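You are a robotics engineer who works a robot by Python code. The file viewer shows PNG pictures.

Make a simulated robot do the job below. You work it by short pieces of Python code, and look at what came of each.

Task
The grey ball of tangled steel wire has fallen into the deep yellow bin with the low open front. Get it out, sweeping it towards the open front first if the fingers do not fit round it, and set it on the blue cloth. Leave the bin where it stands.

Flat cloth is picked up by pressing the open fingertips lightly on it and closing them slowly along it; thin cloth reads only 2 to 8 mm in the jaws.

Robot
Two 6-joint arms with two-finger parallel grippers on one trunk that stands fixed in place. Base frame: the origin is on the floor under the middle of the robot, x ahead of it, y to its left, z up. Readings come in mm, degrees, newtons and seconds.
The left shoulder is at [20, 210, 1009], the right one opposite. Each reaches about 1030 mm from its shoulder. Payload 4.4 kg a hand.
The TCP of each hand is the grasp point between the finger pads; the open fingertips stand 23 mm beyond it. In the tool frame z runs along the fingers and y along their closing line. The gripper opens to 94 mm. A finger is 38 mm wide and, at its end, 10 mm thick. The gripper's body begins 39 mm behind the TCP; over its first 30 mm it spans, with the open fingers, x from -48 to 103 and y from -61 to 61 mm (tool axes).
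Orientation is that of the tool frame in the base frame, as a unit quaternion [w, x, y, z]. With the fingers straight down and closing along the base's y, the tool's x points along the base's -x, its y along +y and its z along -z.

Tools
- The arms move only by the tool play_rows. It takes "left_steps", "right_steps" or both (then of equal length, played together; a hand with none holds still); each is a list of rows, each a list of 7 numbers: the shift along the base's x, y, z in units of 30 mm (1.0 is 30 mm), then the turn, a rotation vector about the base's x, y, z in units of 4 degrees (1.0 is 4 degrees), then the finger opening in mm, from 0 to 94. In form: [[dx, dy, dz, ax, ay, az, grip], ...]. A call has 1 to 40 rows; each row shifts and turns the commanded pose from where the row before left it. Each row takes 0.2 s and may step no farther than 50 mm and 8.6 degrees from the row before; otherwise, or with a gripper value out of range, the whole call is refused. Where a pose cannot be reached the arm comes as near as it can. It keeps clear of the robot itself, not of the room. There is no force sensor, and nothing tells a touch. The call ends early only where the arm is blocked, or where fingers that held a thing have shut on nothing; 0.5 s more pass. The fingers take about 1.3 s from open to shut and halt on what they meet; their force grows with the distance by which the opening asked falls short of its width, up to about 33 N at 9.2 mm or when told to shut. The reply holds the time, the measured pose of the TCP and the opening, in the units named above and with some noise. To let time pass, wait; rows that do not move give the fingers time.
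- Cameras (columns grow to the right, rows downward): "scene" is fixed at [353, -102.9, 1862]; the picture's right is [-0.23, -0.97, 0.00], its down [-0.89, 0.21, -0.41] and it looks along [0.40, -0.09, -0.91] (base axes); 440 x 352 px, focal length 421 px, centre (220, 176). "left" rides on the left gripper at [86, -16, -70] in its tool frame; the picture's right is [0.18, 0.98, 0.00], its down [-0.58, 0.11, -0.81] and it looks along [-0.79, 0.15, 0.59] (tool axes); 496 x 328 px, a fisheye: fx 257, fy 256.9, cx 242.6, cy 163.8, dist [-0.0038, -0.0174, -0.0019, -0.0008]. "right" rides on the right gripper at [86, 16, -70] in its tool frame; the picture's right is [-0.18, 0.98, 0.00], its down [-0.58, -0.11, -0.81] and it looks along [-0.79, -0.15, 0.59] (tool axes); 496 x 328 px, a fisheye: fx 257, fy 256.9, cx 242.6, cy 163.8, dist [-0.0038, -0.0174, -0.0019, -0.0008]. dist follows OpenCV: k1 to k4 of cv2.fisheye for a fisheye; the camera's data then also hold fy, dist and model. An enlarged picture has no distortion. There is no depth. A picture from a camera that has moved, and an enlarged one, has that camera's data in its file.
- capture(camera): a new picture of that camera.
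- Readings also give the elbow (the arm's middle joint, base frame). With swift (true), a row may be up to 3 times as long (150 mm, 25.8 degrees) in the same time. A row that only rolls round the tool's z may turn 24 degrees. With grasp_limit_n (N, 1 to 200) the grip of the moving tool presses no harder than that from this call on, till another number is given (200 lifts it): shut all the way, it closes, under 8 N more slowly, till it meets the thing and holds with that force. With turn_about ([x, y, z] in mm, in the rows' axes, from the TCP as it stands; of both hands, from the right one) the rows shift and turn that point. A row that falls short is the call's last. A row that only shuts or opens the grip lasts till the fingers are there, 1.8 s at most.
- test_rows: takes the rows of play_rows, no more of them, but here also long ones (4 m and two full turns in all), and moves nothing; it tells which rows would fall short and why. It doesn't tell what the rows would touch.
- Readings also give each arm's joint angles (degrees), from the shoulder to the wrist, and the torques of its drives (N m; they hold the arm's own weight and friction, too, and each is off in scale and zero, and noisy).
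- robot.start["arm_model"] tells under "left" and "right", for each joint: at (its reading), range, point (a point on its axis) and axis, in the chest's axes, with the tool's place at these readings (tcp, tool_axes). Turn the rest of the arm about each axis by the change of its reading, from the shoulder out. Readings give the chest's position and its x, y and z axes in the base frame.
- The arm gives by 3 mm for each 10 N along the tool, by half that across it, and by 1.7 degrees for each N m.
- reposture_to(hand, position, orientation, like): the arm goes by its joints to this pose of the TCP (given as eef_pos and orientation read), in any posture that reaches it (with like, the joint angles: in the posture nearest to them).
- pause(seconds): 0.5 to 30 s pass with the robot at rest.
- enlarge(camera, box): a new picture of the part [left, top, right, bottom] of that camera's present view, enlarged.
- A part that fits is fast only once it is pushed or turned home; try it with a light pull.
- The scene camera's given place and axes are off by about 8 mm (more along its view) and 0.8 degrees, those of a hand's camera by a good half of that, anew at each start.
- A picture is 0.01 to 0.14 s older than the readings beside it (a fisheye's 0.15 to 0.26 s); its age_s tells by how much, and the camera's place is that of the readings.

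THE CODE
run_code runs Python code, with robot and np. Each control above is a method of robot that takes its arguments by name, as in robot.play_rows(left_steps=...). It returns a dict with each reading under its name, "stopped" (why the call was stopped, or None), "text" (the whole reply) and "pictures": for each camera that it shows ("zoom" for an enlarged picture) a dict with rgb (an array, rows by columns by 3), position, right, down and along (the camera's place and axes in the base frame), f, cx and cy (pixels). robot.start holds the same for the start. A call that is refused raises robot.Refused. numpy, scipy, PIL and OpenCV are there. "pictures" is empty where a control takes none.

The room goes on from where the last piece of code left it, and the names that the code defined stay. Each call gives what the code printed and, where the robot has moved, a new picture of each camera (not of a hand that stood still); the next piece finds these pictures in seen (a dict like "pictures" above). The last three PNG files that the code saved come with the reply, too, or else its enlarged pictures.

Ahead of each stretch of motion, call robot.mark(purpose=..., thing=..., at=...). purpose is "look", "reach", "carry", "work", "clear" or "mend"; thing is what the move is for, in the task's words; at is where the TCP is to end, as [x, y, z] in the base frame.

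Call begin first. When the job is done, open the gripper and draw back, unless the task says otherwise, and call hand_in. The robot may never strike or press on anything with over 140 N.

Request:
begin()

```text
The code runs in /workdir/runs/start0.
t: 0.0
left_eef_pos: [618.2, 131.7, 1205.7]
left_orientation: [-0.001, 0.0, 1.0, 0.0]
left_opening: 94.0
left_joint angles: [-24.7, 28.4, 0.0, 81.8, -18.4, 79.0, 29.7]
left_joint torques: [-12.22, -23.19, -0.14, -16.54, -0.98, 0.29, -0.09]
left_elbow: [256.8, 241.9, 1411.6]
right_eef_pos: [435.9, -417.9, 1209.2]
right_orientation: [0.0, -0.001, 1.0, 0.0]
right_opening: 94.2
right_joint angles: [0.0, 0.0, 0.0, 106.3, -20.8, 74.7, 5.8]
right_joint torques: [-5.23, -12.25, 0.42, -9.42, -1.1, -0.03, -0.03]
right_elbow: [62.0, -368.9, 1446.6]
chest position: [-0.7, 0.6, 1008.1]
chest axes: [[1.0, 0.0, 0.0], [0.0, 1.0, 0.0], [0.0, 0.0, 1.0]]
at 0 s; pictures: scene, right, left
```

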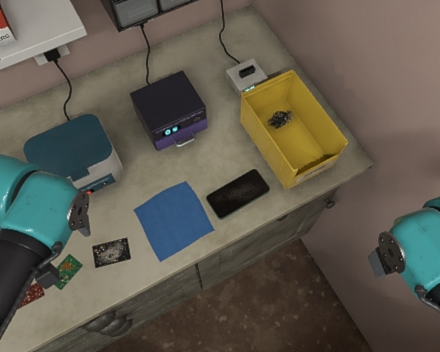

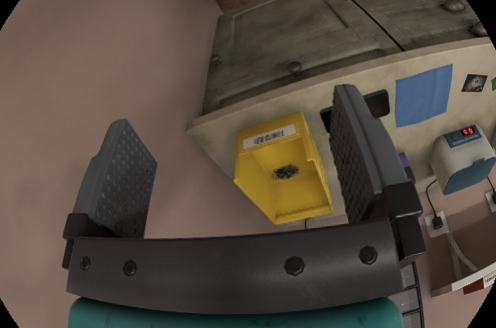

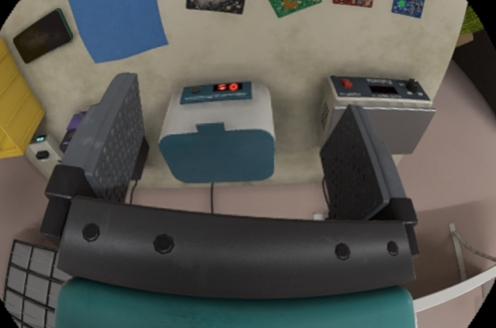

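```python
import numpy as np, cv2
from PIL import Image
S=robot.start
print(S.keys())
for k,p in S['pictures'].items():
    print(k,{a:b for a,b in p.items() if a!='rgb'})
print(S['arm_model'])
z1=robot.enlarge(camera='scene',box=[230,60,360,200])
print(z1['text'])
print({a:b for a,b in z1['pictures']['zoom'].items() if a!='rgb'}, z1['pictures']['zoom']['rgb'].shape)
z2=robot.enlarge(camera='right',box=[220,100,350,235])
print({a:b for a,b in z2['pictures']['zoom'].items() if a!='rgb'}, z2['pictures']['zoom']['rgb'].shape)
```

```text
dict_keys(['stopped', 'text', 't', 'left_eef_pos', 'left_orientation', 'left_opening', 'left_joint angles', 'left_joint torques', 'left_elbow', 'right_eef_pos', 'right_orientation', 'right_opening', 'right_joint angles', 'right_joint torques', 'right_elbow', 'chest position', 'chest axes', 'pictures', 'arm_model'])
scene {'position': array([ 353. , -102.9, 1862. ]), 'right': array([-0.2324, -0.9726,  0.    ]), 'down': array([-0.8886,  0.2123, -0.4066]), 'along': array([ 0.3954, -0.0945, -0.9136]), 'f': 421.1, 'cx': 220.0, 'cy': 176.0, 'age_s': 0.074}
right {'position': array([ 349.6, -400. , 1279.7]), 'right': array([1.856e-01, 9.826e-01, 7.000e-04]), 'down': array([ 0.5818, -0.1105,  0.8058]), 'along': array([ 0.7919, -0.1492, -0.5923]), 'f': 257.0, 'cx': 242.6, 'cy': 163.8, 'fy': 256.9, 'dist': array([-0.0038, -0.0174, -0.0019, -0.0008]), 'model': 'fisheye', 'age_s': 0.24}
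left {'position': array([ 531.1,  116.7, 1277. ]), 'right': array([-0.1843,  0.9828, -0.0016]), 'down': array([0.581 , 0.1102, 0.8065]), 'along': array([ 0.7928,  0.1477, -0.5913]), 'f': 257.0, 'cx': 242.6, 'cy': 163.8, 'fy': 256.9, 'dist': array([-0.0038, -0.0174, -0.0019, -0.0008]), 'model': 'fisheye', 'age_s': 0.199}
{'left': {'at': [-24.71, 28.38, 0.0, 81.76, -18.44, 79.05, 29.69], 'range': [[-129.0, 129.0], [-84.0, 118.0], [0.0, 0.0], [2.0, 147.0], [-164.0, 164.0], [-115.0, 115.0], [-172.0, 172.0]], 'point': [[20.0, 148.4, -167.7], [20.0, 209.6, 0.0], [80.6, 225.8, 125.5], [254.7, 242.6, 405.2], [368.6, 192.5, 421.0], [618.4, 131.3, 373.4], [618.4, 131.2, 303.4]], 'axis': [[0.0, 0.3429, 0.9394], [0.4181, 0.8533, -0.3115], [0.0, 0.0, 0.0], [0.4181, 0.8533, -0.3115], [-0.8529, 0.4868, 0.1888], [0.4955, 0.8686, -0.001], [-0.0006, 0.0015, 1.0]], 'slides': [False, False, False, False, False, False, False], 'tcp': [618.5, 131.0, 196.4], 'tool_axes': [[-1.0, 0.0002, -0.0006], [0.0002, 1.0, -0.0015], [0.0006, -0.0015, -1.0]]}, 'right': {'at': [-0.02, 0.03, 0.0, 106.31, -20.82, 74.69, 5.76], 'range': [[-129.0, 129.0], [-84.0, 118.0], [0.0, 0.0], [2.0, 147.0], [-164.0, 164.0], [-115.0, 115.0], [-172.0, 172.0]], 'point': [[20.0, -148.4, -167.7], [20.0, -209.6, 0.0], [20.1, -257.7, 131.8], [61.3, -369.9, 439.2], [186.5, -372.0, 444.9], [435.3, -417.9, 378.4], [435.3, -417.9, 308.4]], 'axis': [[0.0, 0.3429, -0.9394], [-0.0003, 0.9394, 0.3429], [0.0, 0.0, 0.0], [-0.0003, 0.9394, 0.3429], [0.9596, 0.0968, -0.2642], [-0.1003, 0.995, 0.0], [-0.0001, 0.0, -1.0]], 'slides': [False, False, False, False, False, False, False], 'tcp': [435.3, -417.8, 201.4], 'tool_axes': [[-1.0, 0.0001, 0.0001], [0.0001, 1.0, 0.0], [-0.0001, 0.0, -1.0]]}}
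2.51 times; it has an f, cx and cy of its own
{'position': array([ 353. , -102.9, 1862. ]), 'right': array([-0.2324, -0.9726,  0.    ]), 'down': array([-0.8886,  0.2123, -0.4066]), 'along': array([ 0.3954, -0.0945, -0.9136]), 'f': 1058.9, 'cx': 31.4, 'cy': 291.7, 'age_s': 0.074} (352, 440, 3)
{'position': array([ 349.6, -400. , 1279.7]), 'right': array([1.856e-01, 9.826e-01, 7.000e-04]), 'down': array([ 0.5818, -0.1105,  0.8058]), 'along': array([ 0.7919, -0.1492, -0.5923]), 'f': 863.7, 'cx': 89.0, 'cy': 233.6, 'age_s': 0.24} (496, 496, 3)
at 0 s; pictures: 002_zoom.png, 003_zoom.png
```

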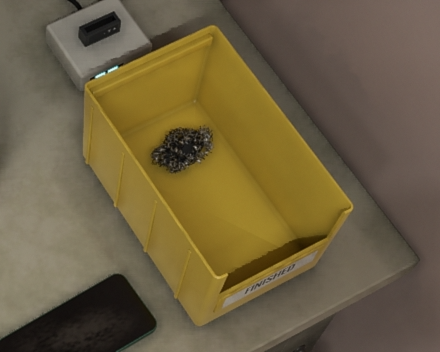

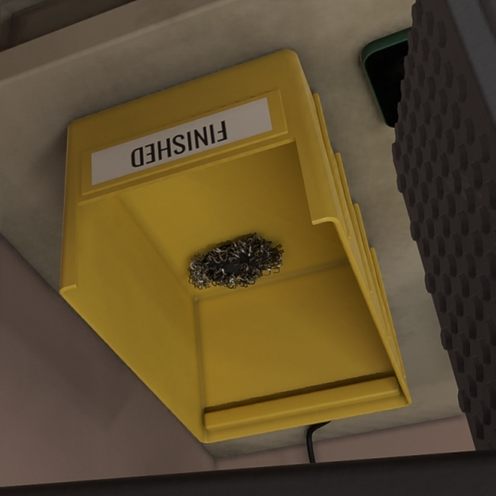

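```python
def ray(p,u,v):
    if p.get('model')=='fisheye':
        K=np.array([[p['f'],0,p['cx']],[0,p['fy'],p['cy']],[0,0,1]])
        x,y=cv2.fisheye.undistortPoints(np.array([[[u,v]]],float),K,np.array(p['dist']))[0,0]
    else:
        x=(u-p['cx'])/p['f'];y=(v-p['cy'])/p['f']
    d=x*np.array(p['right'])+y*np.array(p['down'])+np.array(p['along'])
    return np.array(p['position'],float),d/np.linalg.norm(d)
def tri(*rs):
    A=np.zeros((3,3));b=np.zeros(3)
    for o,d in rs:
        M=np.eye(3)-np.outer(d,d);A+=M;b+=M@o
    X=np.linalg.solve(A,b)
    return X,[round(float(np.linalg.norm(np.cross(X-o,d))),1) for o,d in rs]
def onz(p,u,v,z):
    o,d=ray(p,u,v);return o+d*(z-o[2])/d[2]
def proj(p,X):
    X=np.array(X,float)-p['position']
    c=np.array([X@p['right'],X@p['down'],X@p['along']])
    if p.get('model')=='fisheye':
        K=np.array([[p['f'],0,p['cx']],[0,p['fy'],p['cy']],[0,0,1]])
        return cv2.fisheye.projectPoints(c.reshape(1,1,3),np.zeros(3),np.zeros(3),K,np.array(p['dist']))[0][0,0]
    return np.array([p['cx']+p['f']*c[0]/c[2],p['cy']+p['f']*c[1]/c[2]])
np.set_printoptions(precision=1,suppress=True)
A=z1['pictures']['zoom'];B=z2['pictures']['zoom']
pts={'BL':((86,84),(411,402)),'BR':((216,27),(204,443)),'FR':((353,207),(60,291)),'FL':((219,279),(335,219)),'FLbot':((198,326),(293,49)),'ball':((183,149),(236,262)),'floorBR':((196,101),(195,298)),
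'lblTL':((223,298),(267,97)), 'lbl2':((223,298),(273,130)),'lbl3':((318,251),(92,185)),'lipR':((328,237),(78,203)),'lipL':((221,291),(296,140))}
for k,(a,b) in pts.items():
    print(k,*tri(ray(A,*a),ray(B,*b)))
z3=robot.enlarge(camera='scene',box=[258,98,304,140])
z4=robot.enlarge(camera='right',box=[262,152,312,192])
z5=robot.enlarge(camera='scene',box=[120,150,290,280])
```

```text
BL [ 908.9 -288.2 1030.4] [0.5, 0.5]
BR [ 941.9 -427.2 1033.8] [0.8, 0.8]
FR [ 725.2 -485.9 1033.9] [0.5, 0.5]
FL [ 684.  -347.1 1037.3] [0.2, 0.2]
FLbot [ 690.7 -349.1  913.3] [0.2, 0.2]
ball [ 880.2 -390.4  923.1] [0.7, 0.7]
floorBR [ 939.9 -424.5  913. ] [1.0, 1.0]
lblTL [ 700.2 -369.8  941.5] [4.1, 4.1]
lbl2 [ 693.  -366.2  968.5] [0.8, 0.8]
lbl3 [ 717.2 -466.9  970.7] [0.8, 0.8]
lipR [ 726.4 -477.7  975.7] [0.4, 0.4]
lipL [ 692.8 -359.2  980.8] [3.3, 3.3]
at 0 s; pictures: 004_zoom.png, 005_zoom.png, 006_zoom.png
```

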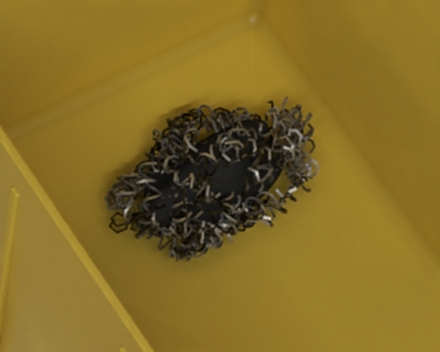

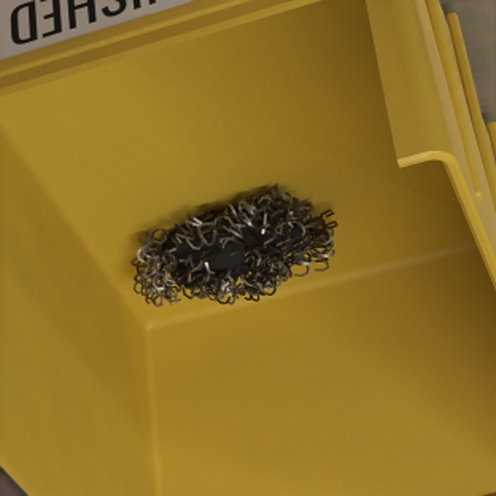

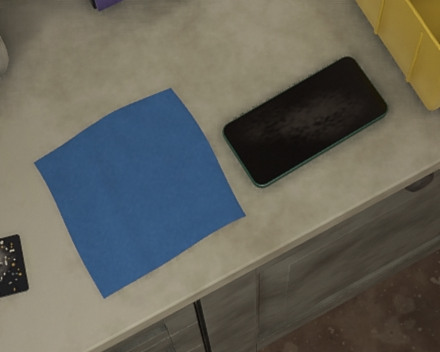

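```python
C=z3['pictures']['zoom'];D=z4['pictures']['zoom'];E=z5['pictures']['zoom']
th=np.radians(15);U=np.array([np.cos(th),np.sin(th),0]);V=np.array([-np.sin(th),np.cos(th),0]);O=np.array([704.6,-416.5,0])
def tob(X): X=np.array(X)-O; return np.array([X@U,X@V,X[2]])
def fromb(u,v,z): return O+u*U+v*V+np.array([0,0,z])
for k,(a,b) in pts.items():
    print(k,tob(tri(ray(A,*a),ray(B,*b))[0]))
print('floor corner',tob(tri(ray(C,254,18),ray(D,149,326))[0]))
for a,b in [((107,205),(338,225)),((315,140),(132,275)),((212,178),(235,247))]:
    X,e=tri(ray(C,*a),ray(D,*b));print(X,tob(X),e)
for a in [(107,200),(115,230),(150,238),(180,260),(220,245),(270,220),(315,175),(312,125),(285,98),(240,110),(200,105),(155,130),(135,170)]:
    print(a,tob(onz(C,*a,925)))
for a in [(34,162),(171,88),(245,215),(105,298)]:
    print('cloth',onz(E,*a,912))
z6=robot.enlarge(camera='scene',box=[340,190,440,320])
z7=robot.enlarge(camera='scene',box=[0,150,130,310])
```

```text
BL [ 230.5   71.  1030.4]
BR [ 226.4  -71.8 1033.8]
FR [   2.   -72.4 1033.9]
FL [  -1.9   72.3 1037.3]
FLbot [  4.1  68.7 913.3]
ball [176.4 -20.2 923.1]
floorBR [225.2 -68.6 913. ]
lblTL [  7.8  46.3 941.5]
lbl2 [  1.8  51.6 968.5]
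lbl3 [ -0.8 -51.9 970.7]
lipR [  5.2 -64.7 975.7]
lipL [  3.5  58.4 980.8]
floor corner [225.8 -68.  913.2]
[ 880.9 -356.   918.3] [185.9  12.8 918.3] [0.1, 0.1]
[ 885.1 -425.3  925.9] [172.1 -55.2 925.9] [1.9, 1.9]
[ 881.1 -390.3  922.1] [177.2 -20.4 922.1] [0.9, 0.9]
(107, 200) [184.3  14.5 925. ]
(115, 230) [174.   17.9 925. ]
(150, 238) [166.4   9.9 925. ]
(180, 260) [155.4   5.9 925. ]
(220, 245) [154.1  -7.6 925. ]
(270, 220) [154.3 -25.8 925. ]
(315, 175) [161.4 -46.7 925. ]
(312, 125) [177.2 -55.6 925. ]
(285, 98) [189.6 -53.5 925. ]
(240, 110) [192.5 -38.8 925. ]
(200, 105) [200.  -28.8 925. ]
(155, 130) [198.9 -11.7 925. ]
(135, 170) [189.4   1.3 925. ]
cloth [727.1  20.6 912. ]
cloth [ 770.5 -117.   912. ]
cloth [ 632.6 -156.9  912. ]
cloth [587.9 -20.8 912. ]
at 0 s; pictures: 007_zoom.png, 008_zoom.png
```

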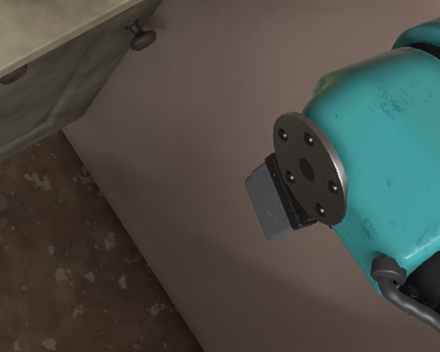

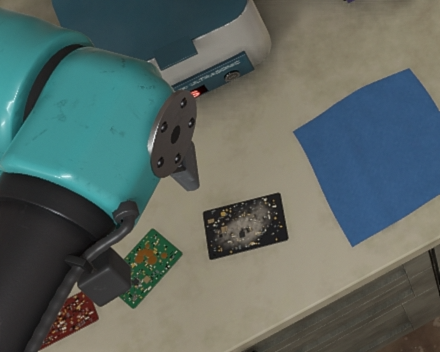

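```python
from scipy.spatial.transform import Rotation as Rot
def q2R(q): return Rot.from_quat([q[1],q[2],q[3],q[0]]).as_matrix()
F=z6['pictures']['zoom']
X,e=tri(ray(F,307,170),(np.array([435.3,-417.9,1386.5]),np.array([-0.1003,0.995,0])));print('disc',X,e)
X2,e=tri(ray(z7['pictures']['zoom'],176,134),(np.array([618.4,131.3,1381.5]),np.array([0.4955,0.8686,0])));print('discL',X2,e,np.linalg.norm(X2-[618.4,131.3,1381.5]))
def totool(p,pos,q):
    R=q2R(q);r=dict(p)
    r['position']=R.T@(np.array(p['position'])-pos)
    for k in('right','down','along'): r[k]=R.T@np.array(p[k])
    return r
P0=S['pictures']['right'];T0=totool(P0,np.array(S['right_eef_pos']),S['right_orientation'])
print(T0['position'])
for a in [(75,238),(145,238),(240,235),(340,226),(390,221),(425,250),(64,236)]:
    print(a,onz(T0,*a,-39))
for a in [(112,122),(125,119),(157,163),(336,85),(352,84),(331,135)]:
    print('tip',a,onz(T0,*a,23))
im=Image.fromarray(P0['rgb']).resize((1488,984),Image.LANCZOS);im.save('r.png')
za=robot.enlarge(camera='right',box=[40,100,200,300]);zb=robot.enlarge(camera='right',box=[290,70,450,290])
Image.fromarray(np.hstack([za['pictures']['zoom']['rgb'],zb['pictures']['zoom']['rgb']])).save('f.png')
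Image.fromarray(S['pictures']['scene']['rgb']).resize((1320,1056),Image.LANCZOS).save('s.png')
```

```text
disc [ 422.7 -319.7 1386.3] [2.7, 2.7]
discL [ 555.7   22.  1381.4] [0.3, 0.3] 126.01969921918732
[ 86.3  18.1 -70.5]
(75, 238) [ -0.5 -81.8 -39. ]
(145, 238) [  3.2 -36.7 -39. ]
(240, 235) [  3.4   1.3 -39. ]
(340, 226) [  2.3  36.2 -39. ]
(390, 221) [ -1.   56.7 -39. ]
(425, 250) [-72.  109.4 -39. ]
(64, 236) [  1.1 -89.1 -39. ]
tip (112, 122) [ 12.7 -68.7  23. ]
tip (125, 119) [ 12.6 -59.6  23. ]
tip (157, 163) [-27.6 -59.   23. ]
tip (336, 85) [13.2 47.8 23. ]
tip (352, 84) [13.1 55.8 23. ]
tip (331, 135) [-21.4  47.5  23. ]
at 0 s; pictures: r.png, f.png, s.png
```

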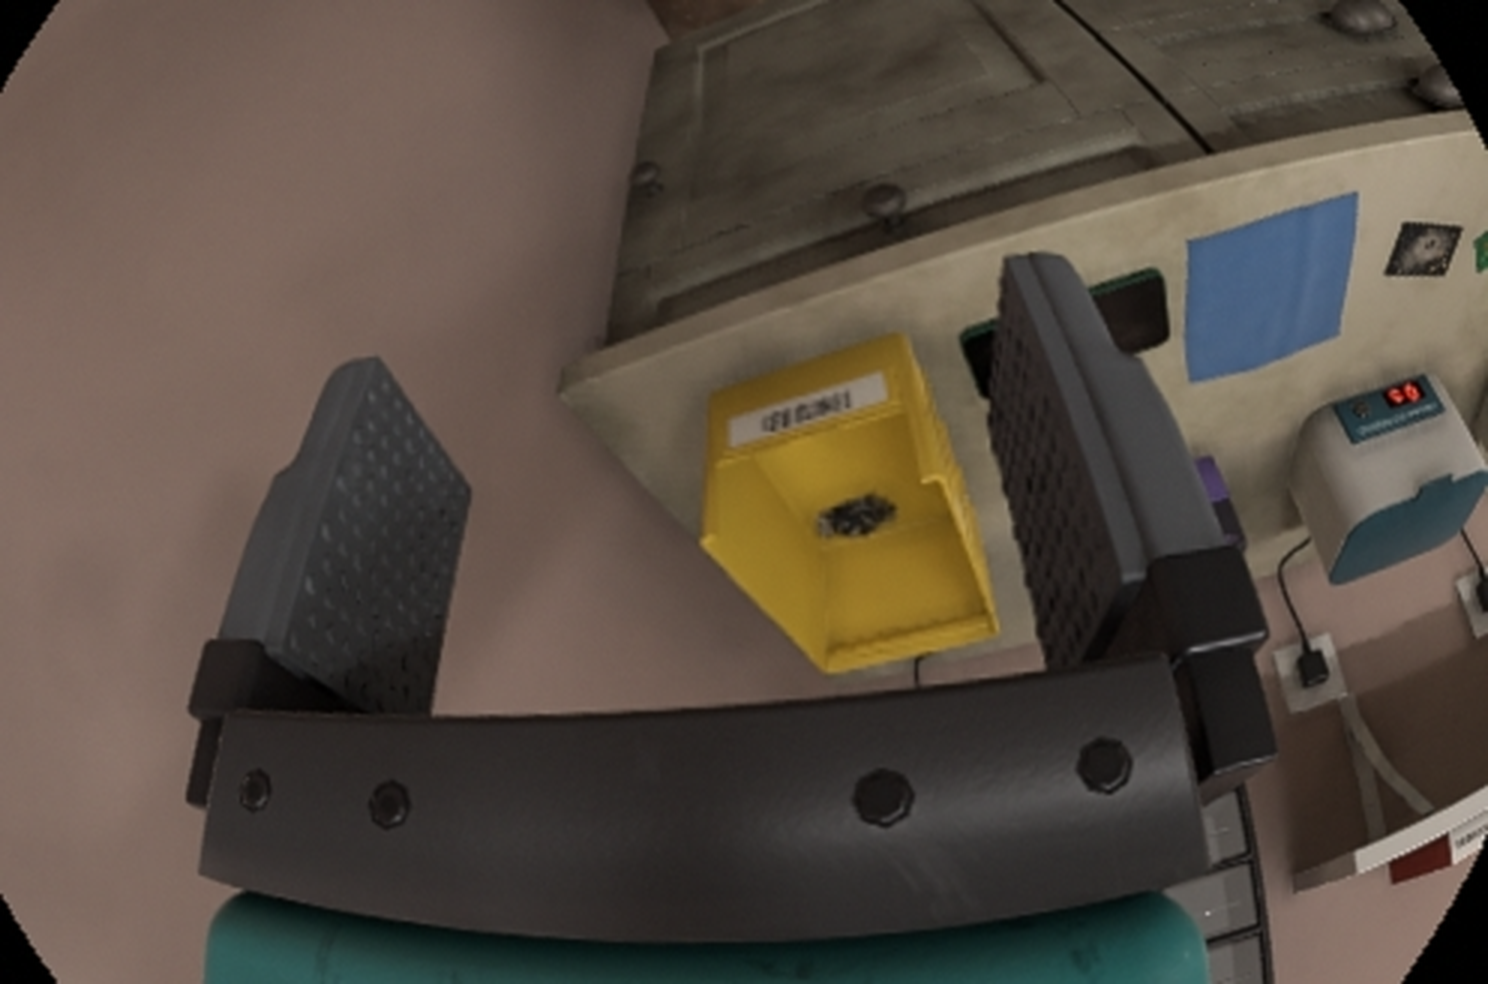

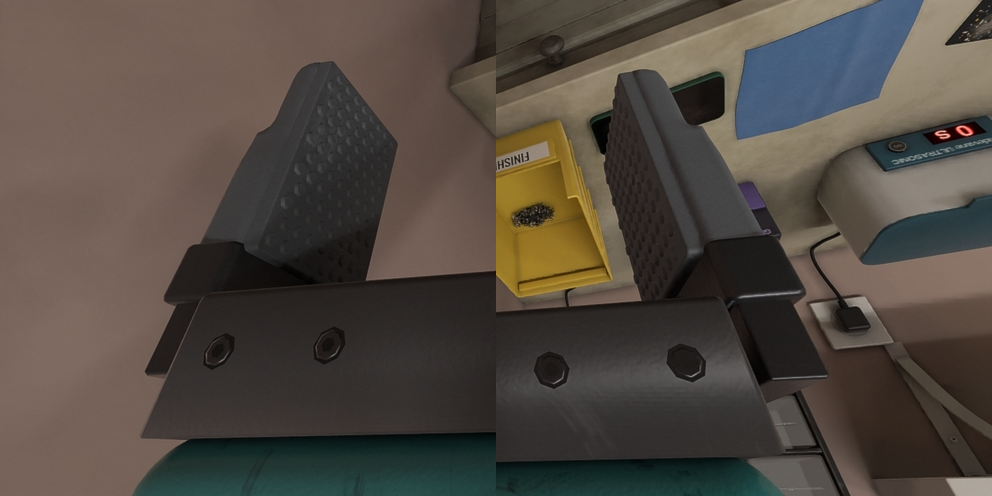

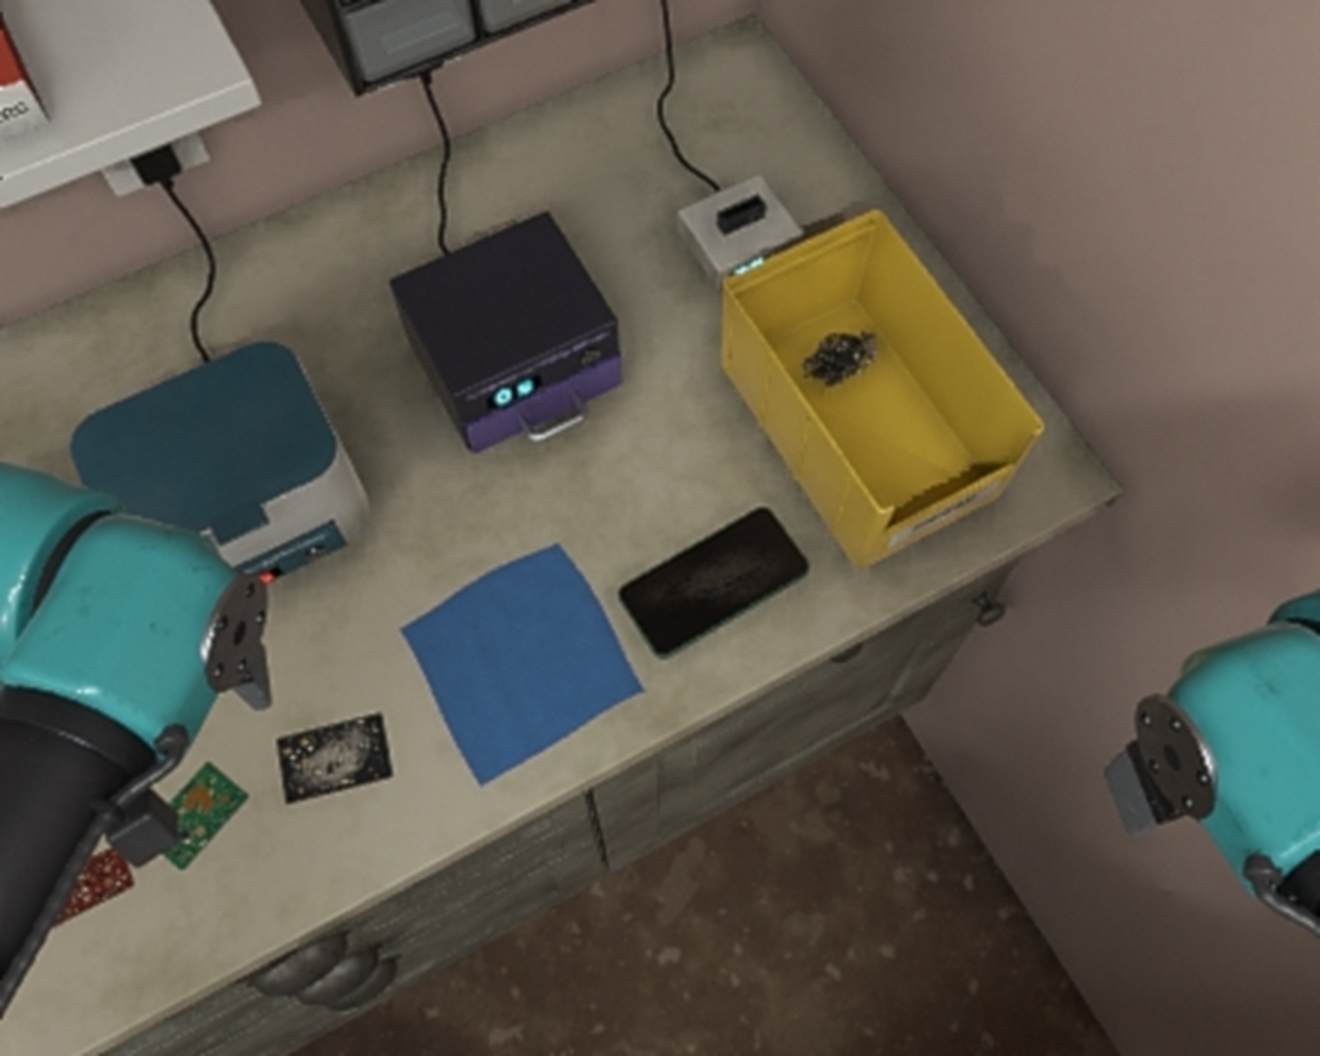

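```python
def zoom(cam,box): return robot.enlarge(camera=cam,box=box)['pictures']['zoom']
def grid(p,step=50,scale=2):
    im=cv2.resize(p['rgb'],None,fx=scale,fy=scale,interpolation=cv2.INTER_CUBIC).copy()
    im=(255*(im/255.)**0.7).astype(np.uint8)
    h,w=p['rgb'].shape[:2]
    for x in range(0,w,step):
        for y in range(0,h,step):
            cv2.drawMarker(im,(int(x*scale),int(y*scale)),(255,0,0),cv2.MARKER_CROSS,6,1)
        cv2.putText(im,str(x),(int(x*scale)+2,12),0,0.4,(255,255,255),1)
    for y in range(0,h,step): cv2.putText(im,str(y),(2,int(y*scale)+12),0,0.4,(255,255,255),1)
    return im
ZA=za['pictures']['zoom'];ZB=zb['pictures']['zoom']
Image.fromarray(grid(ZA)).save('a.png');Image.fromarray(grid(ZB)).save('b.png')
Image.fromarray(S['pictures']['left']['rgb']).resize((1488,984),Image.LANCZOS).save('l.png')
for p in (ZA,ZB): print({a:b for a,b in p.items() if a in('f','cx','cy')},p['along'].tolist(),p['position'])
```

```text
{'f': 431.9, 'cx': 546.0, 'cy': 143.6} [0.7919, -0.1492, -0.5923] [ 349.6 -400.  1279.7]
{'f': 390.5, 'cx': -29.3, 'cy': 202.7} [0.7919, -0.1492, -0.5923] [ 349.6 -400.  1279.7]
at 0 s; pictures: a.png, b.png, l.png
```

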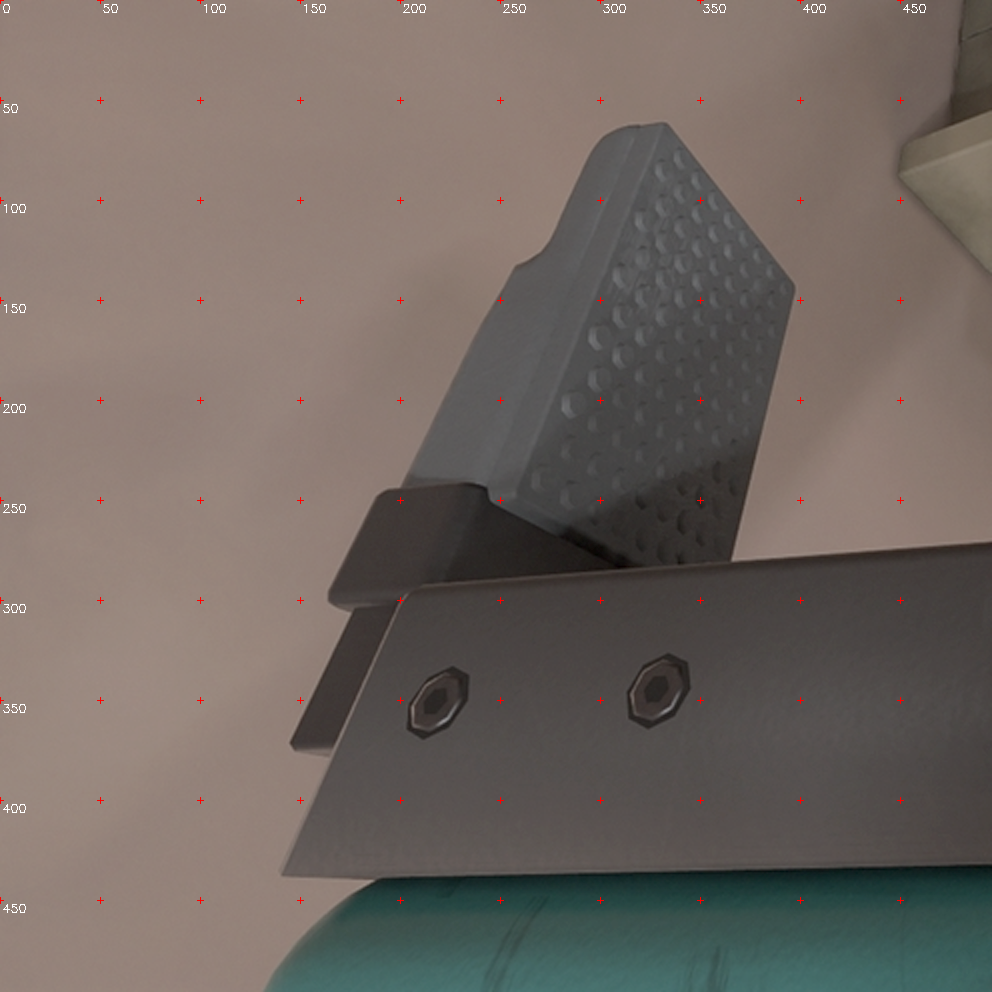

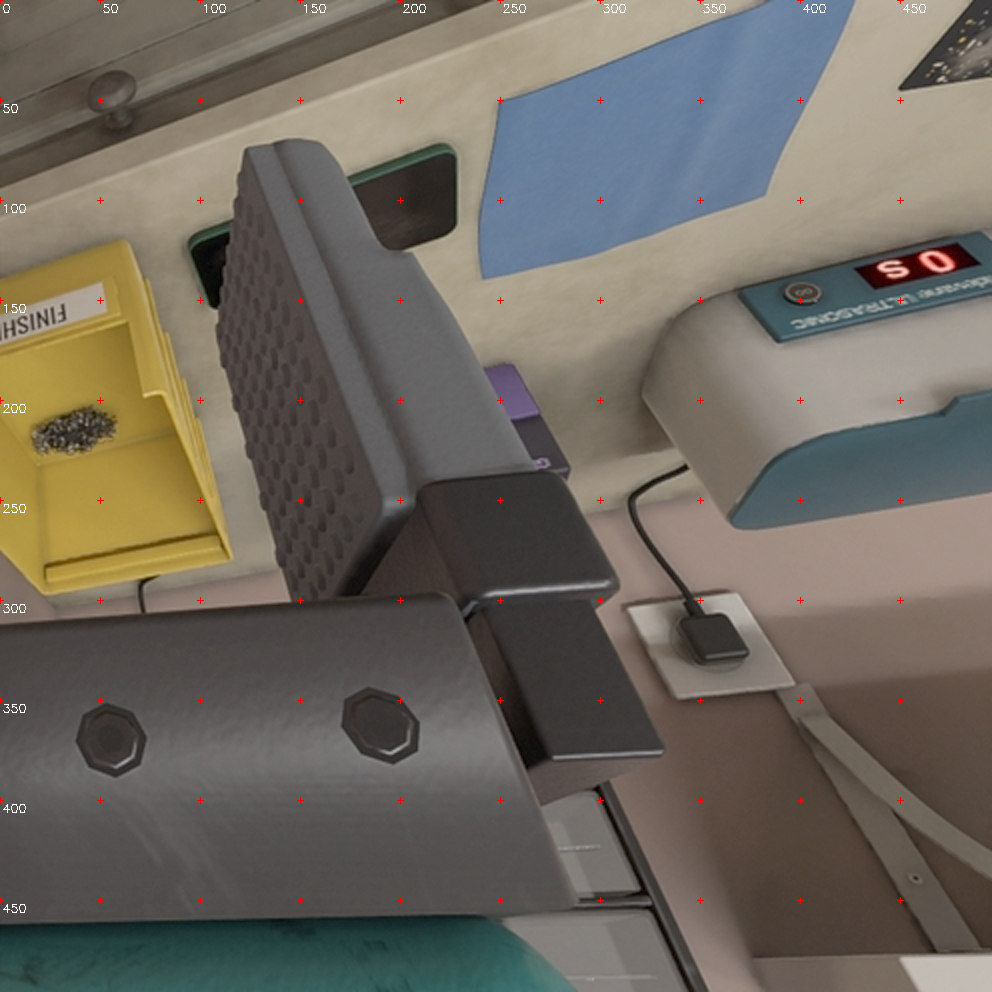

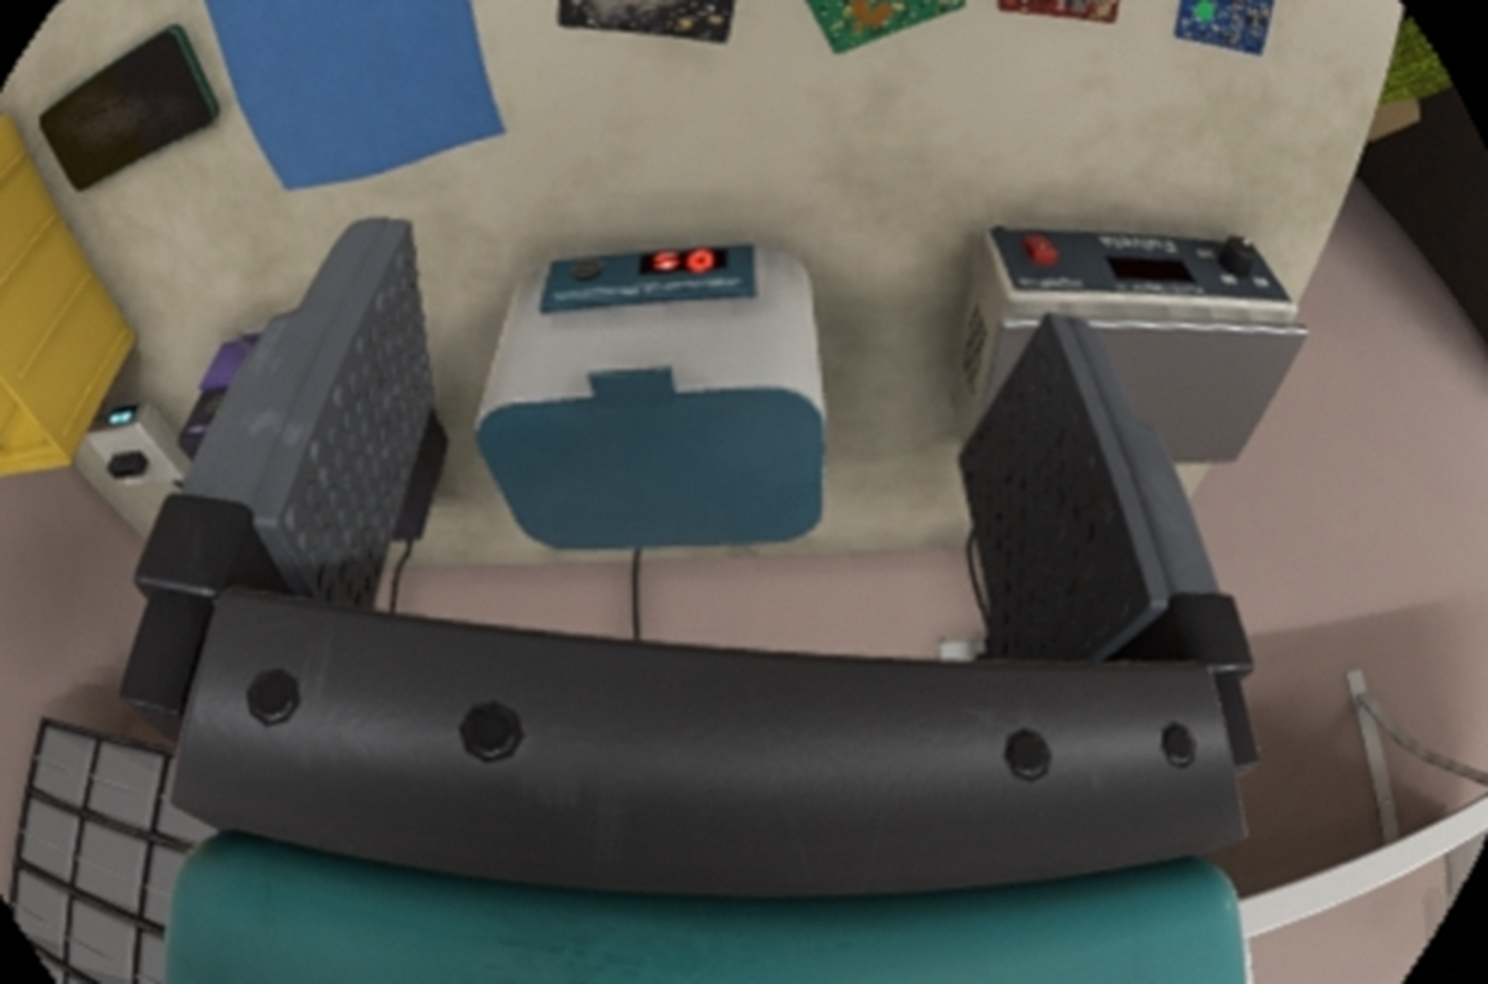

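```python
from scipy.optimize import least_squares
R0=q2R(S['right_orientation']);p0=np.array(S['right_eef_pos'])
TA=totool(ZA,p0,S['right_orientation']);TB=totool(ZB,p0,S['right_orientation'])
pairs={'tip_in':((333,61),(123,74)),'padbase_in':((257,250),(194,256)),'screw_o':((218.5,351),(190,362.5)),'screw_i':((329,345.5),(55.5,369.5)),
'bar_top':((203,295),(226,296)),'bar_bot':((141,437.5),(289,454)),'carr':((163.5,300),(310,293)),'carr_top':((190,245),(280,236)),'slide':((145,373),(331.5,376)),'step':((258,132),(206,125.5)),'tip_out':((301,66),(163,70))}
def fit(x,out=False):
    cam=np.array([86,x[0],-70.]);Rr=Rot.from_rotvec([x[1],0,x[2]]).as_matrix();res=[]
    for k,(a,b) in pairs.items():
        da=Rr@ray(TA,*a)[1];db=Rr@ray(TB,*b)[1];M=np.array([1,-1,1])
        X,e=tri((cam*M,da*M),(cam,db))
        n=np.cross(da*M,db);n/=np.linalg.norm(n)
        res.append((cam*M-cam)@n)
        if k in('tip_in','padbase_in'): res.append(X[1]-47.1)
        if out: print(k,X,round(res[-1],2))
    res+= [x[1]*20,x[2]*20]
    return res
r=least_squares(fit,[18,0,0]);print(r.x[0],np.degrees(r.x[1:]).tolist());fit(r.x,True)
# left camera for comparison
PL=S['pictures']['left'];TL=totool(PL,np.array(S['left_eef_pos']),S['left_orientation'])
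for k,(a,b) in {'tip_in':((410,221),(1048,314)),'padbase':((278,523),(1153,607)),'screw_o':((273,696),(1179,744)),'screw_i':((491,730),(1027,753)),'carr':((135,582),(1253,666)),'slide':((121,697),(1259,763))}.items():
    a=(np.array(a)+.5)/3-.5;b=(np.array(b)+.5)/3-.5
    cam=np.array([86,-16,-70.]);M=np.array([1,-1,1])
    print('L',k,*tri((cam*M,ray(TL,*a)[1]*M),(cam,ray(TL,*b)[1])))
```

```text
19.65430358895013 [-0.4930911338939841, -0.407643524062372]
tip_in [20.6 47.  13.2] -0.07
padbase_in [ 20.1  47.2 -37.6] 0.06
screw_o [ 28.5  38.2 -56.8] 0.0
screw_i [ 28.5  21.  -56.9] -0.08
bar_top [ 27.7  46.1 -48.1] -0.17
bar_bot [ 27.4  45.9 -66.9] 0.09
carr [ 21.9  60.3 -46.4] -0.04
carr_top [ 21.9  60.6 -36.2] 0.15
slide [ 20.8  58.1 -57.8] -0.02
step [21.  58.9 -8.4] -0.19
tip_out [19.7 56.9 13.9] 0.32
L tip_in [15.3 53.9 28.7] [0.2, 0.2]
L padbase [ 17.6  52.3 -29.9] [0.0, 0.0]
L screw_o [ 25.1  43.7 -51.2] [0.1, 0.1]
L screw_i [ 24.2  24.3 -50.9] [0.1, 0.1]
L carr [ 19.3  66.9 -40. ] [0.6, 0.6]
L slide [ 18.4  64.4 -52.9] [0.2, 0.2]
at 0 s; pictures: none, as the robot has not moved
```

```python
CAM=np.array([84.6,19.65,-60.7]);RC=Rot.from_rotvec([r.x[1],0,r.x[2]]).as_matrix()
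PS=S['pictures']['scene']
print(proj(PS,PL['position']),proj(PS,P0['position']))
G=zoom('scene',[15,245,85,301])
Image.fromarray(grid(G)).save('a.png')
print(proj(G,PL['position']))
H=zoom('scene',[232,62,312,126]);Image.fromarray(grid(H)).save('b.png')
I_=zoom('scene',[275,130,355,194]);Image.fromarray(grid(I_)).save('c.png')
```

```text
[ 36.2 267. ] [438.4 309.2]
[133.1 138.3]
at 0 s; pictures: a.png, b.png, c.png
```

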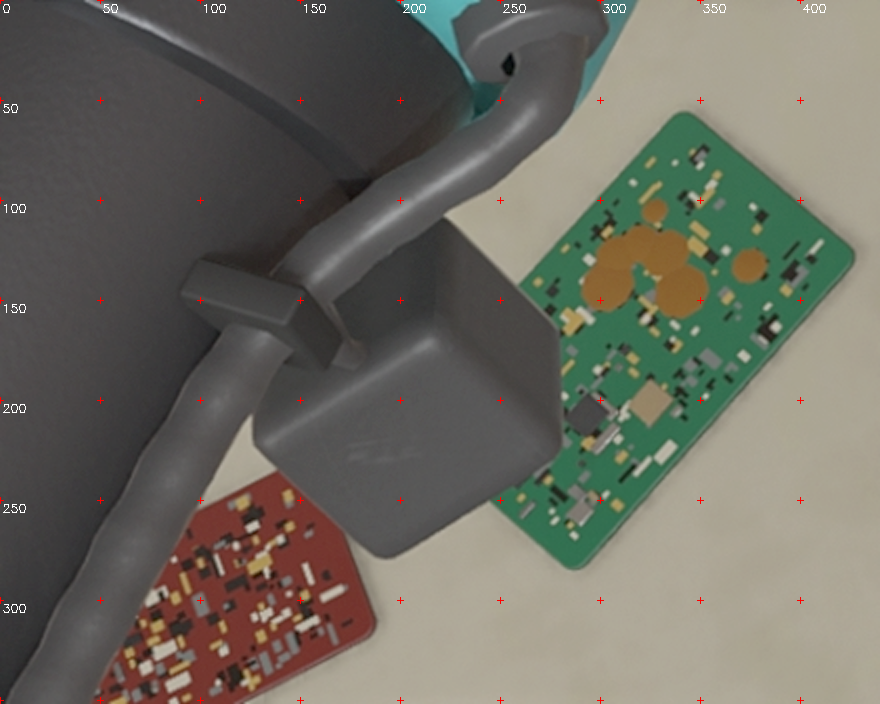

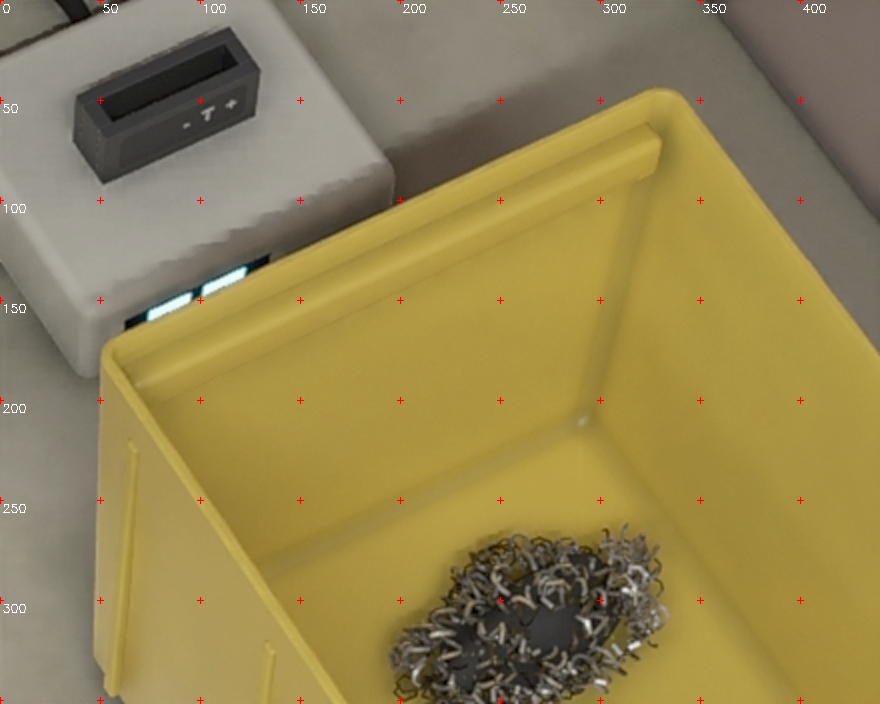

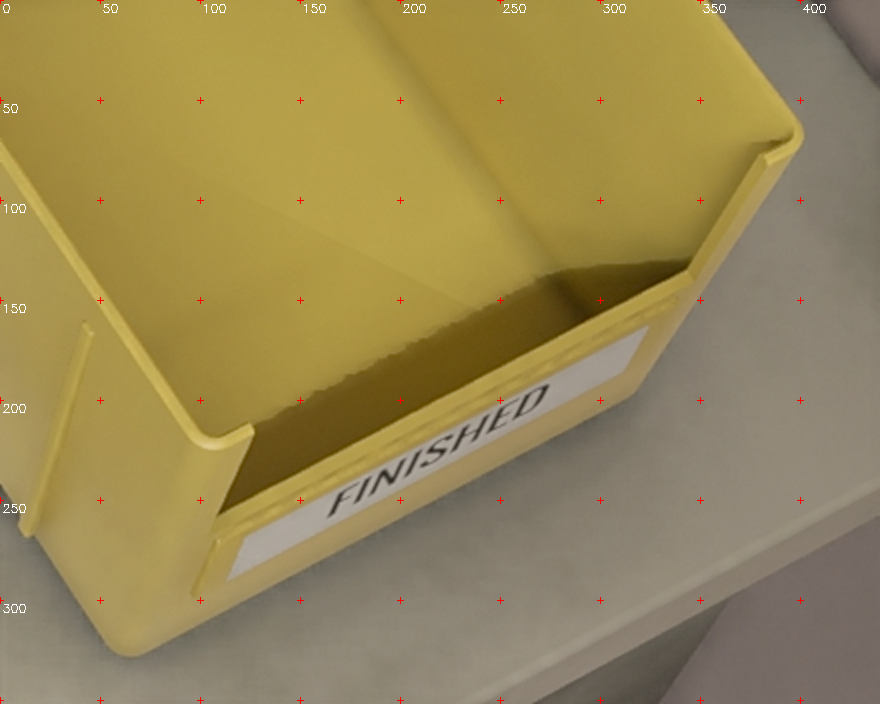

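```python
def handpts(w):
    P=[]
    for s in(1,-1):
        for x in(-19,19):
            P+=[(x,s*(w/2+10),23),(x,s*w/2,23),(x,s*(w/2+12),1)]
        for x in(-21,21):
            P+=[(x,s*(w/2+14),-27),(x,s*(w/2+14),-38),(x,s*(w/2+12),-49)]
        for x in(-28,28): P+=[(x,s*46.5,-39),(x,s*46.5,-58)]
    for a in np.radians(np.arange(0,360,10)):
        for z in range(-58,-130,-6): P.append((49*np.cos(a),49*np.sin(a),z))
    for x in(75,110):
        for y in(0,38):
            for z in(-52,-95): P.append((x,y,z))
    return np.array(P,float)
Rd=np.diag([-1.,1,-1])
def Rb(psi,pitch,roll): # bin frame; pitch: fingers point to +u; roll: fingers point to -v
    return Rot.from_euler('x',-roll,degrees=True).as_matrix()@Rot.from_euler('y',-pitch,degrees=True).as_matrix()@Rot.from_euler('z',psi,degrees=True).as_matrix()@Rd
BIN=dict(vl=69.5,vr=-69.5,ub=226,uf=4,zf=913,zr=1036,zl=979)
def wallclear(c,R,w):
    P=handpts(w)@R.T+c;b=BIN
    up=np.maximum(P[:,2]-b['zr'],0)
    f=lambda d,up:np.min(np.where(up>0,np.hypot(np.maximum(d,0),up),d))
    return dict(l=f(b['vl']-P[:,1],up),r=f(P[:,1]-b['vr'],up),b=f(b['ub']-6*(P[:,2]>1010)-P[:,0],up),f=f(P[:,0]-b['uf'],np.maximum(P[:,2]-b['zl'],0)),fl=P[:,2].min()-b['zf'])
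ballpts=np.array([tob(onz(C,*a,925)) for a in [(107,200),(115,230),(150,238),(180,260),(220,245),(270,220),(315,175),(312,125),(285,98),(240,110),(200,105),(155,130),(135,170)]])
bc=np.array([177,-20,924.])
def ev(x,xlim=10):
    u,v,psi,pitch,roll,w=x;R=Rb(psi,pitch,roll)
    z=BIN['zf']+3-(handpts(w)@R.T)[:,2].min();c=np.array([u,v,z])
    d=wallclear(c,R,w);T=(ballpts-c)@R;tc=(bc-c)@R
    d['bl']=w/2-T[:,1].max();d['br']=w/2+T[:,1].min()
    m=min(v for k,v in d.items() if k!='fl')
    return m-2*max(abs(tc[0])-xlim,0)-2*max(tc[2]-19,0),d,tc,c
from scipy.optimize import differential_evolution as de
for xl in(5,10,15):
  for pb in[(-45,0),(0,45)]:
    o=de(lambda x:-ev(x,xl)[0],[(140,200),(-25,10),pb,(0,20),(-3,12),(60,94)],seed=1,maxiter=80,tol=1e-3)
    m,d,tc,c=ev(o.x,xl);print(xl,o.x,round(m,1),{k:round(float(v),1) for k,v in d.items()},tc,c)
```

```text
5 [171.5 -17.6  -0.1   1.7   3.8  76.5] 1.6 {'l': 31.7, 'r': 1.6, 'b': 1.6, 'f': 57.0, 'fl': 3.0, 'bl': 1.6, 'br': 1.6} [-4.9 -1.1 19. ] [171.5 -17.6 942.7]
5 [171.5 -17.5   0.    1.6   3.8  76.6] 1.5 {'l': 31.6, 'r': 1.5, 'b': 1.6, 'f': 56.9, 'fl': 3.0, 'bl': 1.8, 'br': 1.5} [-5.  -1.2 19. ] [171.5 -17.5 942.7]
10 [168.  -14.4 -20.8   0.    4.2  73.1] 2.6 {'l': 2.6, 'r': 2.6, 'b': 3.1, 'f': 62.4, 'fl': 3.0, 'bl': 2.6, 'br': 2.6} [-9.9 -0.8 19. ] [168.  -14.4 942.6]
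10 [169.1 -17.3   0.    0.    4.6  77.1] 1.8 {'l': 30.0, 'r': 1.8, 'b': 1.9, 'f': 56.5, 'fl': 3.0, 'bl': 2.0, 'br': 1.8} [-7.8 -1.2 19. ] [169.1 -17.3 942.8]
15 [163.1 -13.  -19.7   0.1   4.   74.6] 3.2 {'l': 3.2, 'r': 3.2, 'b': 8.1, 'f': 56.8, 'fl': 3.0, 'bl': 3.2, 'br': 3.2} [-15.   -0.7  19. ] [163.1 -13.  942.5]
15 [167.8 -17.3   0.1   0.    4.6  77. ] 1.8 {'l': 30.0, 'r': 1.8, 'b': 3.2, 'f': 55.2, 'fl': 3.0, 'bl': 2.0, 'br': 1.8} [-9.2 -1.2 19. ] [167.8 -17.3 942.8]
at 0 s; pictures: none, as the robot has not moved
```

```python
from scipy.spatial.transform import Slerp
RB=Rot.from_euler('z',15,degrees=True).as_matrix()
cur=dict(p=np.array([435.6,-417.9,1209.3]),R=Rd.copy(),g=94.)
def mkrows(ps,Rs,gs):
    rows=[];p=cur['p'];R=cur['R']
    for q,Q,g in zip(ps,Rs,gs):
        rv=np.degrees(Rot.from_matrix(Q@R.T).as_rotvec())
        rows.append([*((q-p)/30).tolist(),*(rv/4).tolist(),float(g)]);p=q;R=Q
    return rows
def ease(n): t=np.arange(1,n+1)/n; return t*t*(3-2*t)
def bez(P,s):
    P=[np.array(p,float) for p in P]
    while len(P)>1: P=[a+(b-a)*s for a,b in zip(P,P[1:])]
    return P[0]
def plan(ctrl,R1,g1,n):
    s=ease(n);sl=Slerp([0,1],Rot.from_matrix([cur['R'],R1]))
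    return [bez([cur['p']]+list(ctrl),x) for x in s],list(sl(np.clip(s,0,1)).as_matrix()),[g1]*n
def play(pl,**kw):
    global last
    last=robot.play_rows(right_steps=mkrows(*pl),**kw)
    cur.update(p=pl[0][-1],R=pl[1][-1],g=pl[2][-1])
    p=np.array(last['right_eef_pos']);e=np.degrees(Rot.from_matrix(q2R(last['right_orientation'])@cur['R'].T).as_rotvec())
    print('stopped',last['stopped'],'t',last['t'],'pos',p,'bin',tob(p),'err',p-cur['p'],e,'open',last['right_opening'])
    print(last['right_joint angles'],last['right_joint torques'],last['right_elbow'])
    return last
tgt=fromb(150,0,1090)
pl=plan([tgt+[-60,-15,70],tgt],RB@Rb(0,4,0),94,16)
t=robot.test_rows(right_steps=mkrows(*pl));print(t['text'])
print(np.abs(np.array(mkrows(*pl))[:,:3]).max()*30)
pl2=(pl[0]+[fromb(190,0,942)],pl[1]+[RB@Rb(0,15,0)],pl[2]+[94])
print(robot.test_rows(right_steps=mkrows(*pl2))['text'])
for a in [(373,164),(252,5)]: print('wall',tob(onz(PS,*a,910)))
```

```text
right hand would fall short: row 12, 13, 14, 16 (row 12: the arm is stretched; short by 17.0 mm and 1.0 degrees; no clear posture reaches the last pose from here; it does with the tool turned by [8.0, -29.0, 0.0] degrees about the base axes)
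46.17501512680394
right hand would fall short: row 12, 13, 14, 15, 16, 17 (row 12: the arm is stretched; short by 17.0 mm and 1.0 degrees; another posture of the arm reaches the last pose)
wall [ -39.6 -160.7  910. ]
wall [ 565.1 -162.   910. ]
at 0 s; pictures: scene
```

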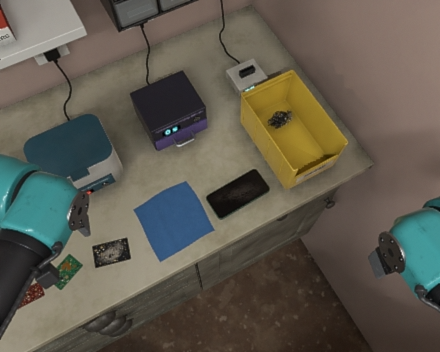

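```python
AM=S['arm_model']['right'];CH=np.array(S['chest position'])
def fk(q):
    Rr=np.eye(3);t=np.zeros(3);J=[]
    for i in range(7):
        ax=np.array(AM['axis'][i]);pt=np.array(AM['point'][i]);J.append((Rr@pt+t+CH,Rr@ax))
        Q=Rot.from_rotvec(ax*np.radians(q[i]-AM['at'][i])).as_matrix()
        t=t+Rr@(pt-Q@pt);Rr=Rr@Q
    return Rr@np.array(AM['tcp'])+t+CH,Rr@np.array(AM['tool_axes']).T,J
def ik(p,R,q0):
    def f(x):
        a,b,_=fk(np.insert(x,2,0));return np.r_[a-p,200*Rot.from_matrix(b@R.T).as_rotvec()]
    o=least_squares(f,np.delete(q0,2));return np.insert(o.x,2,0),np.abs(o.fun).max()
tgt=fromb(135,-3,1085)
pl=plan([tgt+[-70,-18,60],tgt],RB@Rb(0,20,0),94,16)
q=np.array(AM['at'],float)
for p,R in zip(pl[0]+[fromb(150,-5,1000),fromb(172,-15,944),fromb(196,0,944),fromb(140,-10,944)],pl[1]+[RB@Rb(0,20,0)]*4):
    q,e=ik(p,R,q);J=fk(q)[2];print(tob(p),q,round(e,1),'elbow',tob(J[3][0]),'wrist',tob(J[5][0]),np.round(RB.T@J[5][1],2).tolist())
pl2=(pl[0]+[fromb(196,0,944)],pl[1]+[RB@Rb(0,20,0)],pl[2]+[94])
print(robot.test_rows(right_steps=mkrows(*pl2))['text'])
```

```text
[-253.    66.7 1207.9] [  0.1   1.    0.  105.4 -20.8  74.3   5.5] 0.0 elbow [-602.2  210.4 1446.5] wrist [-253.7   66.7 1384.9] [0.16, 0.99, 0.0]
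[-232.9   62.3 1203.8] [  0.2   3.3   0.  103.4 -20.8  73.4   5. ] 0.0 elbow [-583.8  206.2 1444.3] wrist [-235.6   62.6 1380.8] [0.16, 0.99, 0.0]
[-202.7   55.8 1197.5] [  0.3   6.8   0.  100.1 -20.8  72.2   4.2] 0.0 elbow [-556.2  200.2 1439.5] wrist [-208.4   56.4 1374.4] [0.16, 0.99, 0.0]
[-165.4   47.9 1189.3] [  0.5  11.1   0.   95.7 -20.7  70.9   3.1] 0.0 elbow [-522.4  193.7 1431.2] wrist [-175.1   48.9 1366. ] [0.17, 0.99, 0.0]
[-123.9   39.3 1179.7] [  0.6  16.    0.   90.4 -20.5  69.8   1.6] 0.0 elbow [-485.1  187.4 1419.1] wrist [-138.2   40.7 1356.1] [0.17, 0.99, 0.01]
[ -80.9   30.6 1169. ] [  0.8  21.1   0.   84.4 -20.1  68.9  -0.2] 0.0 elbow [-446.9  182.1 1403. ] wrist [-100.5   32.3 1345. ] [0.18, 0.98, 0.01]
[ -39.    22.4 1157.7] [  1.   26.2   0.   77.9 -19.7  68.3  -2.3] 0.0 elbow [-409.8  178.1 1383.6] wrist [ -64.    24.3 1332.9] [0.19, 0.98, 0.02]
[   0.1   15.2 1146.1] [  1.1  31.2   0.   71.3 -19.   68.   -4.6] 0.0 elbow [-375.5  175.6 1362. ] wrist [ -30.7   17.1 1320.4] [0.21, 0.98, 0.03]
[  34.7    9.1 1134.5] [  1.3  35.8   0.   64.8 -18.3  67.9  -7. ] 0.0 elbow [-345.1  174.4 1339.3] wrist [  -1.7   11.  1307.7] [0.22, 0.97, 0.04]
[  64.2    4.5 1123.4] [  1.5  39.9   0.   58.9 -17.5  67.8  -9.3] 0.0 elbow [-319.5  174.3 1317.1] wrist [  22.3    6.1 1295.4] [0.24, 0.97, 0.05]
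[  88.     1.1 1113.1] [  1.6  43.5   0.   53.7 -16.7  67.7 -11.4] 0.0 elbow [-298.9  174.8 1296.9] wrist [  41.     2.4 1283.7] [0.25, 0.97, 0.06]
[ 106.3   -1.1 1103.9] [  1.8  46.3   0.   49.7 -16.   67.4 -13.3] 0.0 elbow [-283.5  175.6 1280.1] wrist [  54.9   -0.1 1273.2] [0.26, 0.96, 0.07]
[ 119.5   -2.3 1096.1] [  1.9  48.3   0.   46.9 -15.3  66.9 -14.8] 0.0 elbow [-272.8  176.2 1267.3] wrist [  64.3   -1.7 1264.3] [0.27, 0.96, 0.08]
[ 128.3   -2.8 1090.2] [  2.   49.6   0.   45.2 -14.8  66.4 -15.9] 0.0 elbow [-266.1  176.7 1258.7] wrist [  70.3   -2.6 1257.4] [0.27, 0.96, 0.09]
[ 133.3   -3.  1086.3] [  2.1  50.3   0.   44.3 -14.5  65.9 -16.6] 0.0 elbow [-262.6  176.9 1254. ] wrist [  73.4   -3.  1252.9] [0.27, 0.96, 0.1]
[ 135.   -3. 1085.] [  2.1  50.6   0.   44.  -14.4  65.7 -16.9] 0.0 elbow [-261.5  176.9 1252.4] wrist [  74.4   -3.1 1251.3] [0.27, 0.96, 0.1]
[ 150.   -5. 1000.] [  4.1  54.8   0.   47.8 -14.8  57.6 -16.7] 0.0 elbow [-245.5  168.7 1220.2] wrist [  89.4   -5.1 1166.3] [0.27, 0.96, 0.1]
[172. -15. 944.] [  5.6  62.3   0.   39.6 -14.1  57.9 -18.6] 0.0 elbow [-218.3  168.1 1164.1] wrist [ 111.4  -15.1 1110.3] [0.3, 0.95, 0.11]
[196.   0. 944.] [  4.1  67.9   0.   28.3 -13.9  63.7 -18.5] 0.0 elbow [-195.9  187.4 1126.5] wrist [ 135.4   -0.1 1110.3] [0.3, 0.95, 0.11]
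[140. -10. 944.] [  6.1  55.2   0.   54.6 -15.3  50.  -16.7] 0.0 elbow [-247.9  156.8 1212.1] wrist [  79.4  -10.1 1110.3] [0.27, 0.96, 0.1]
every row is in reach
at 0 s; pictures: scene
```

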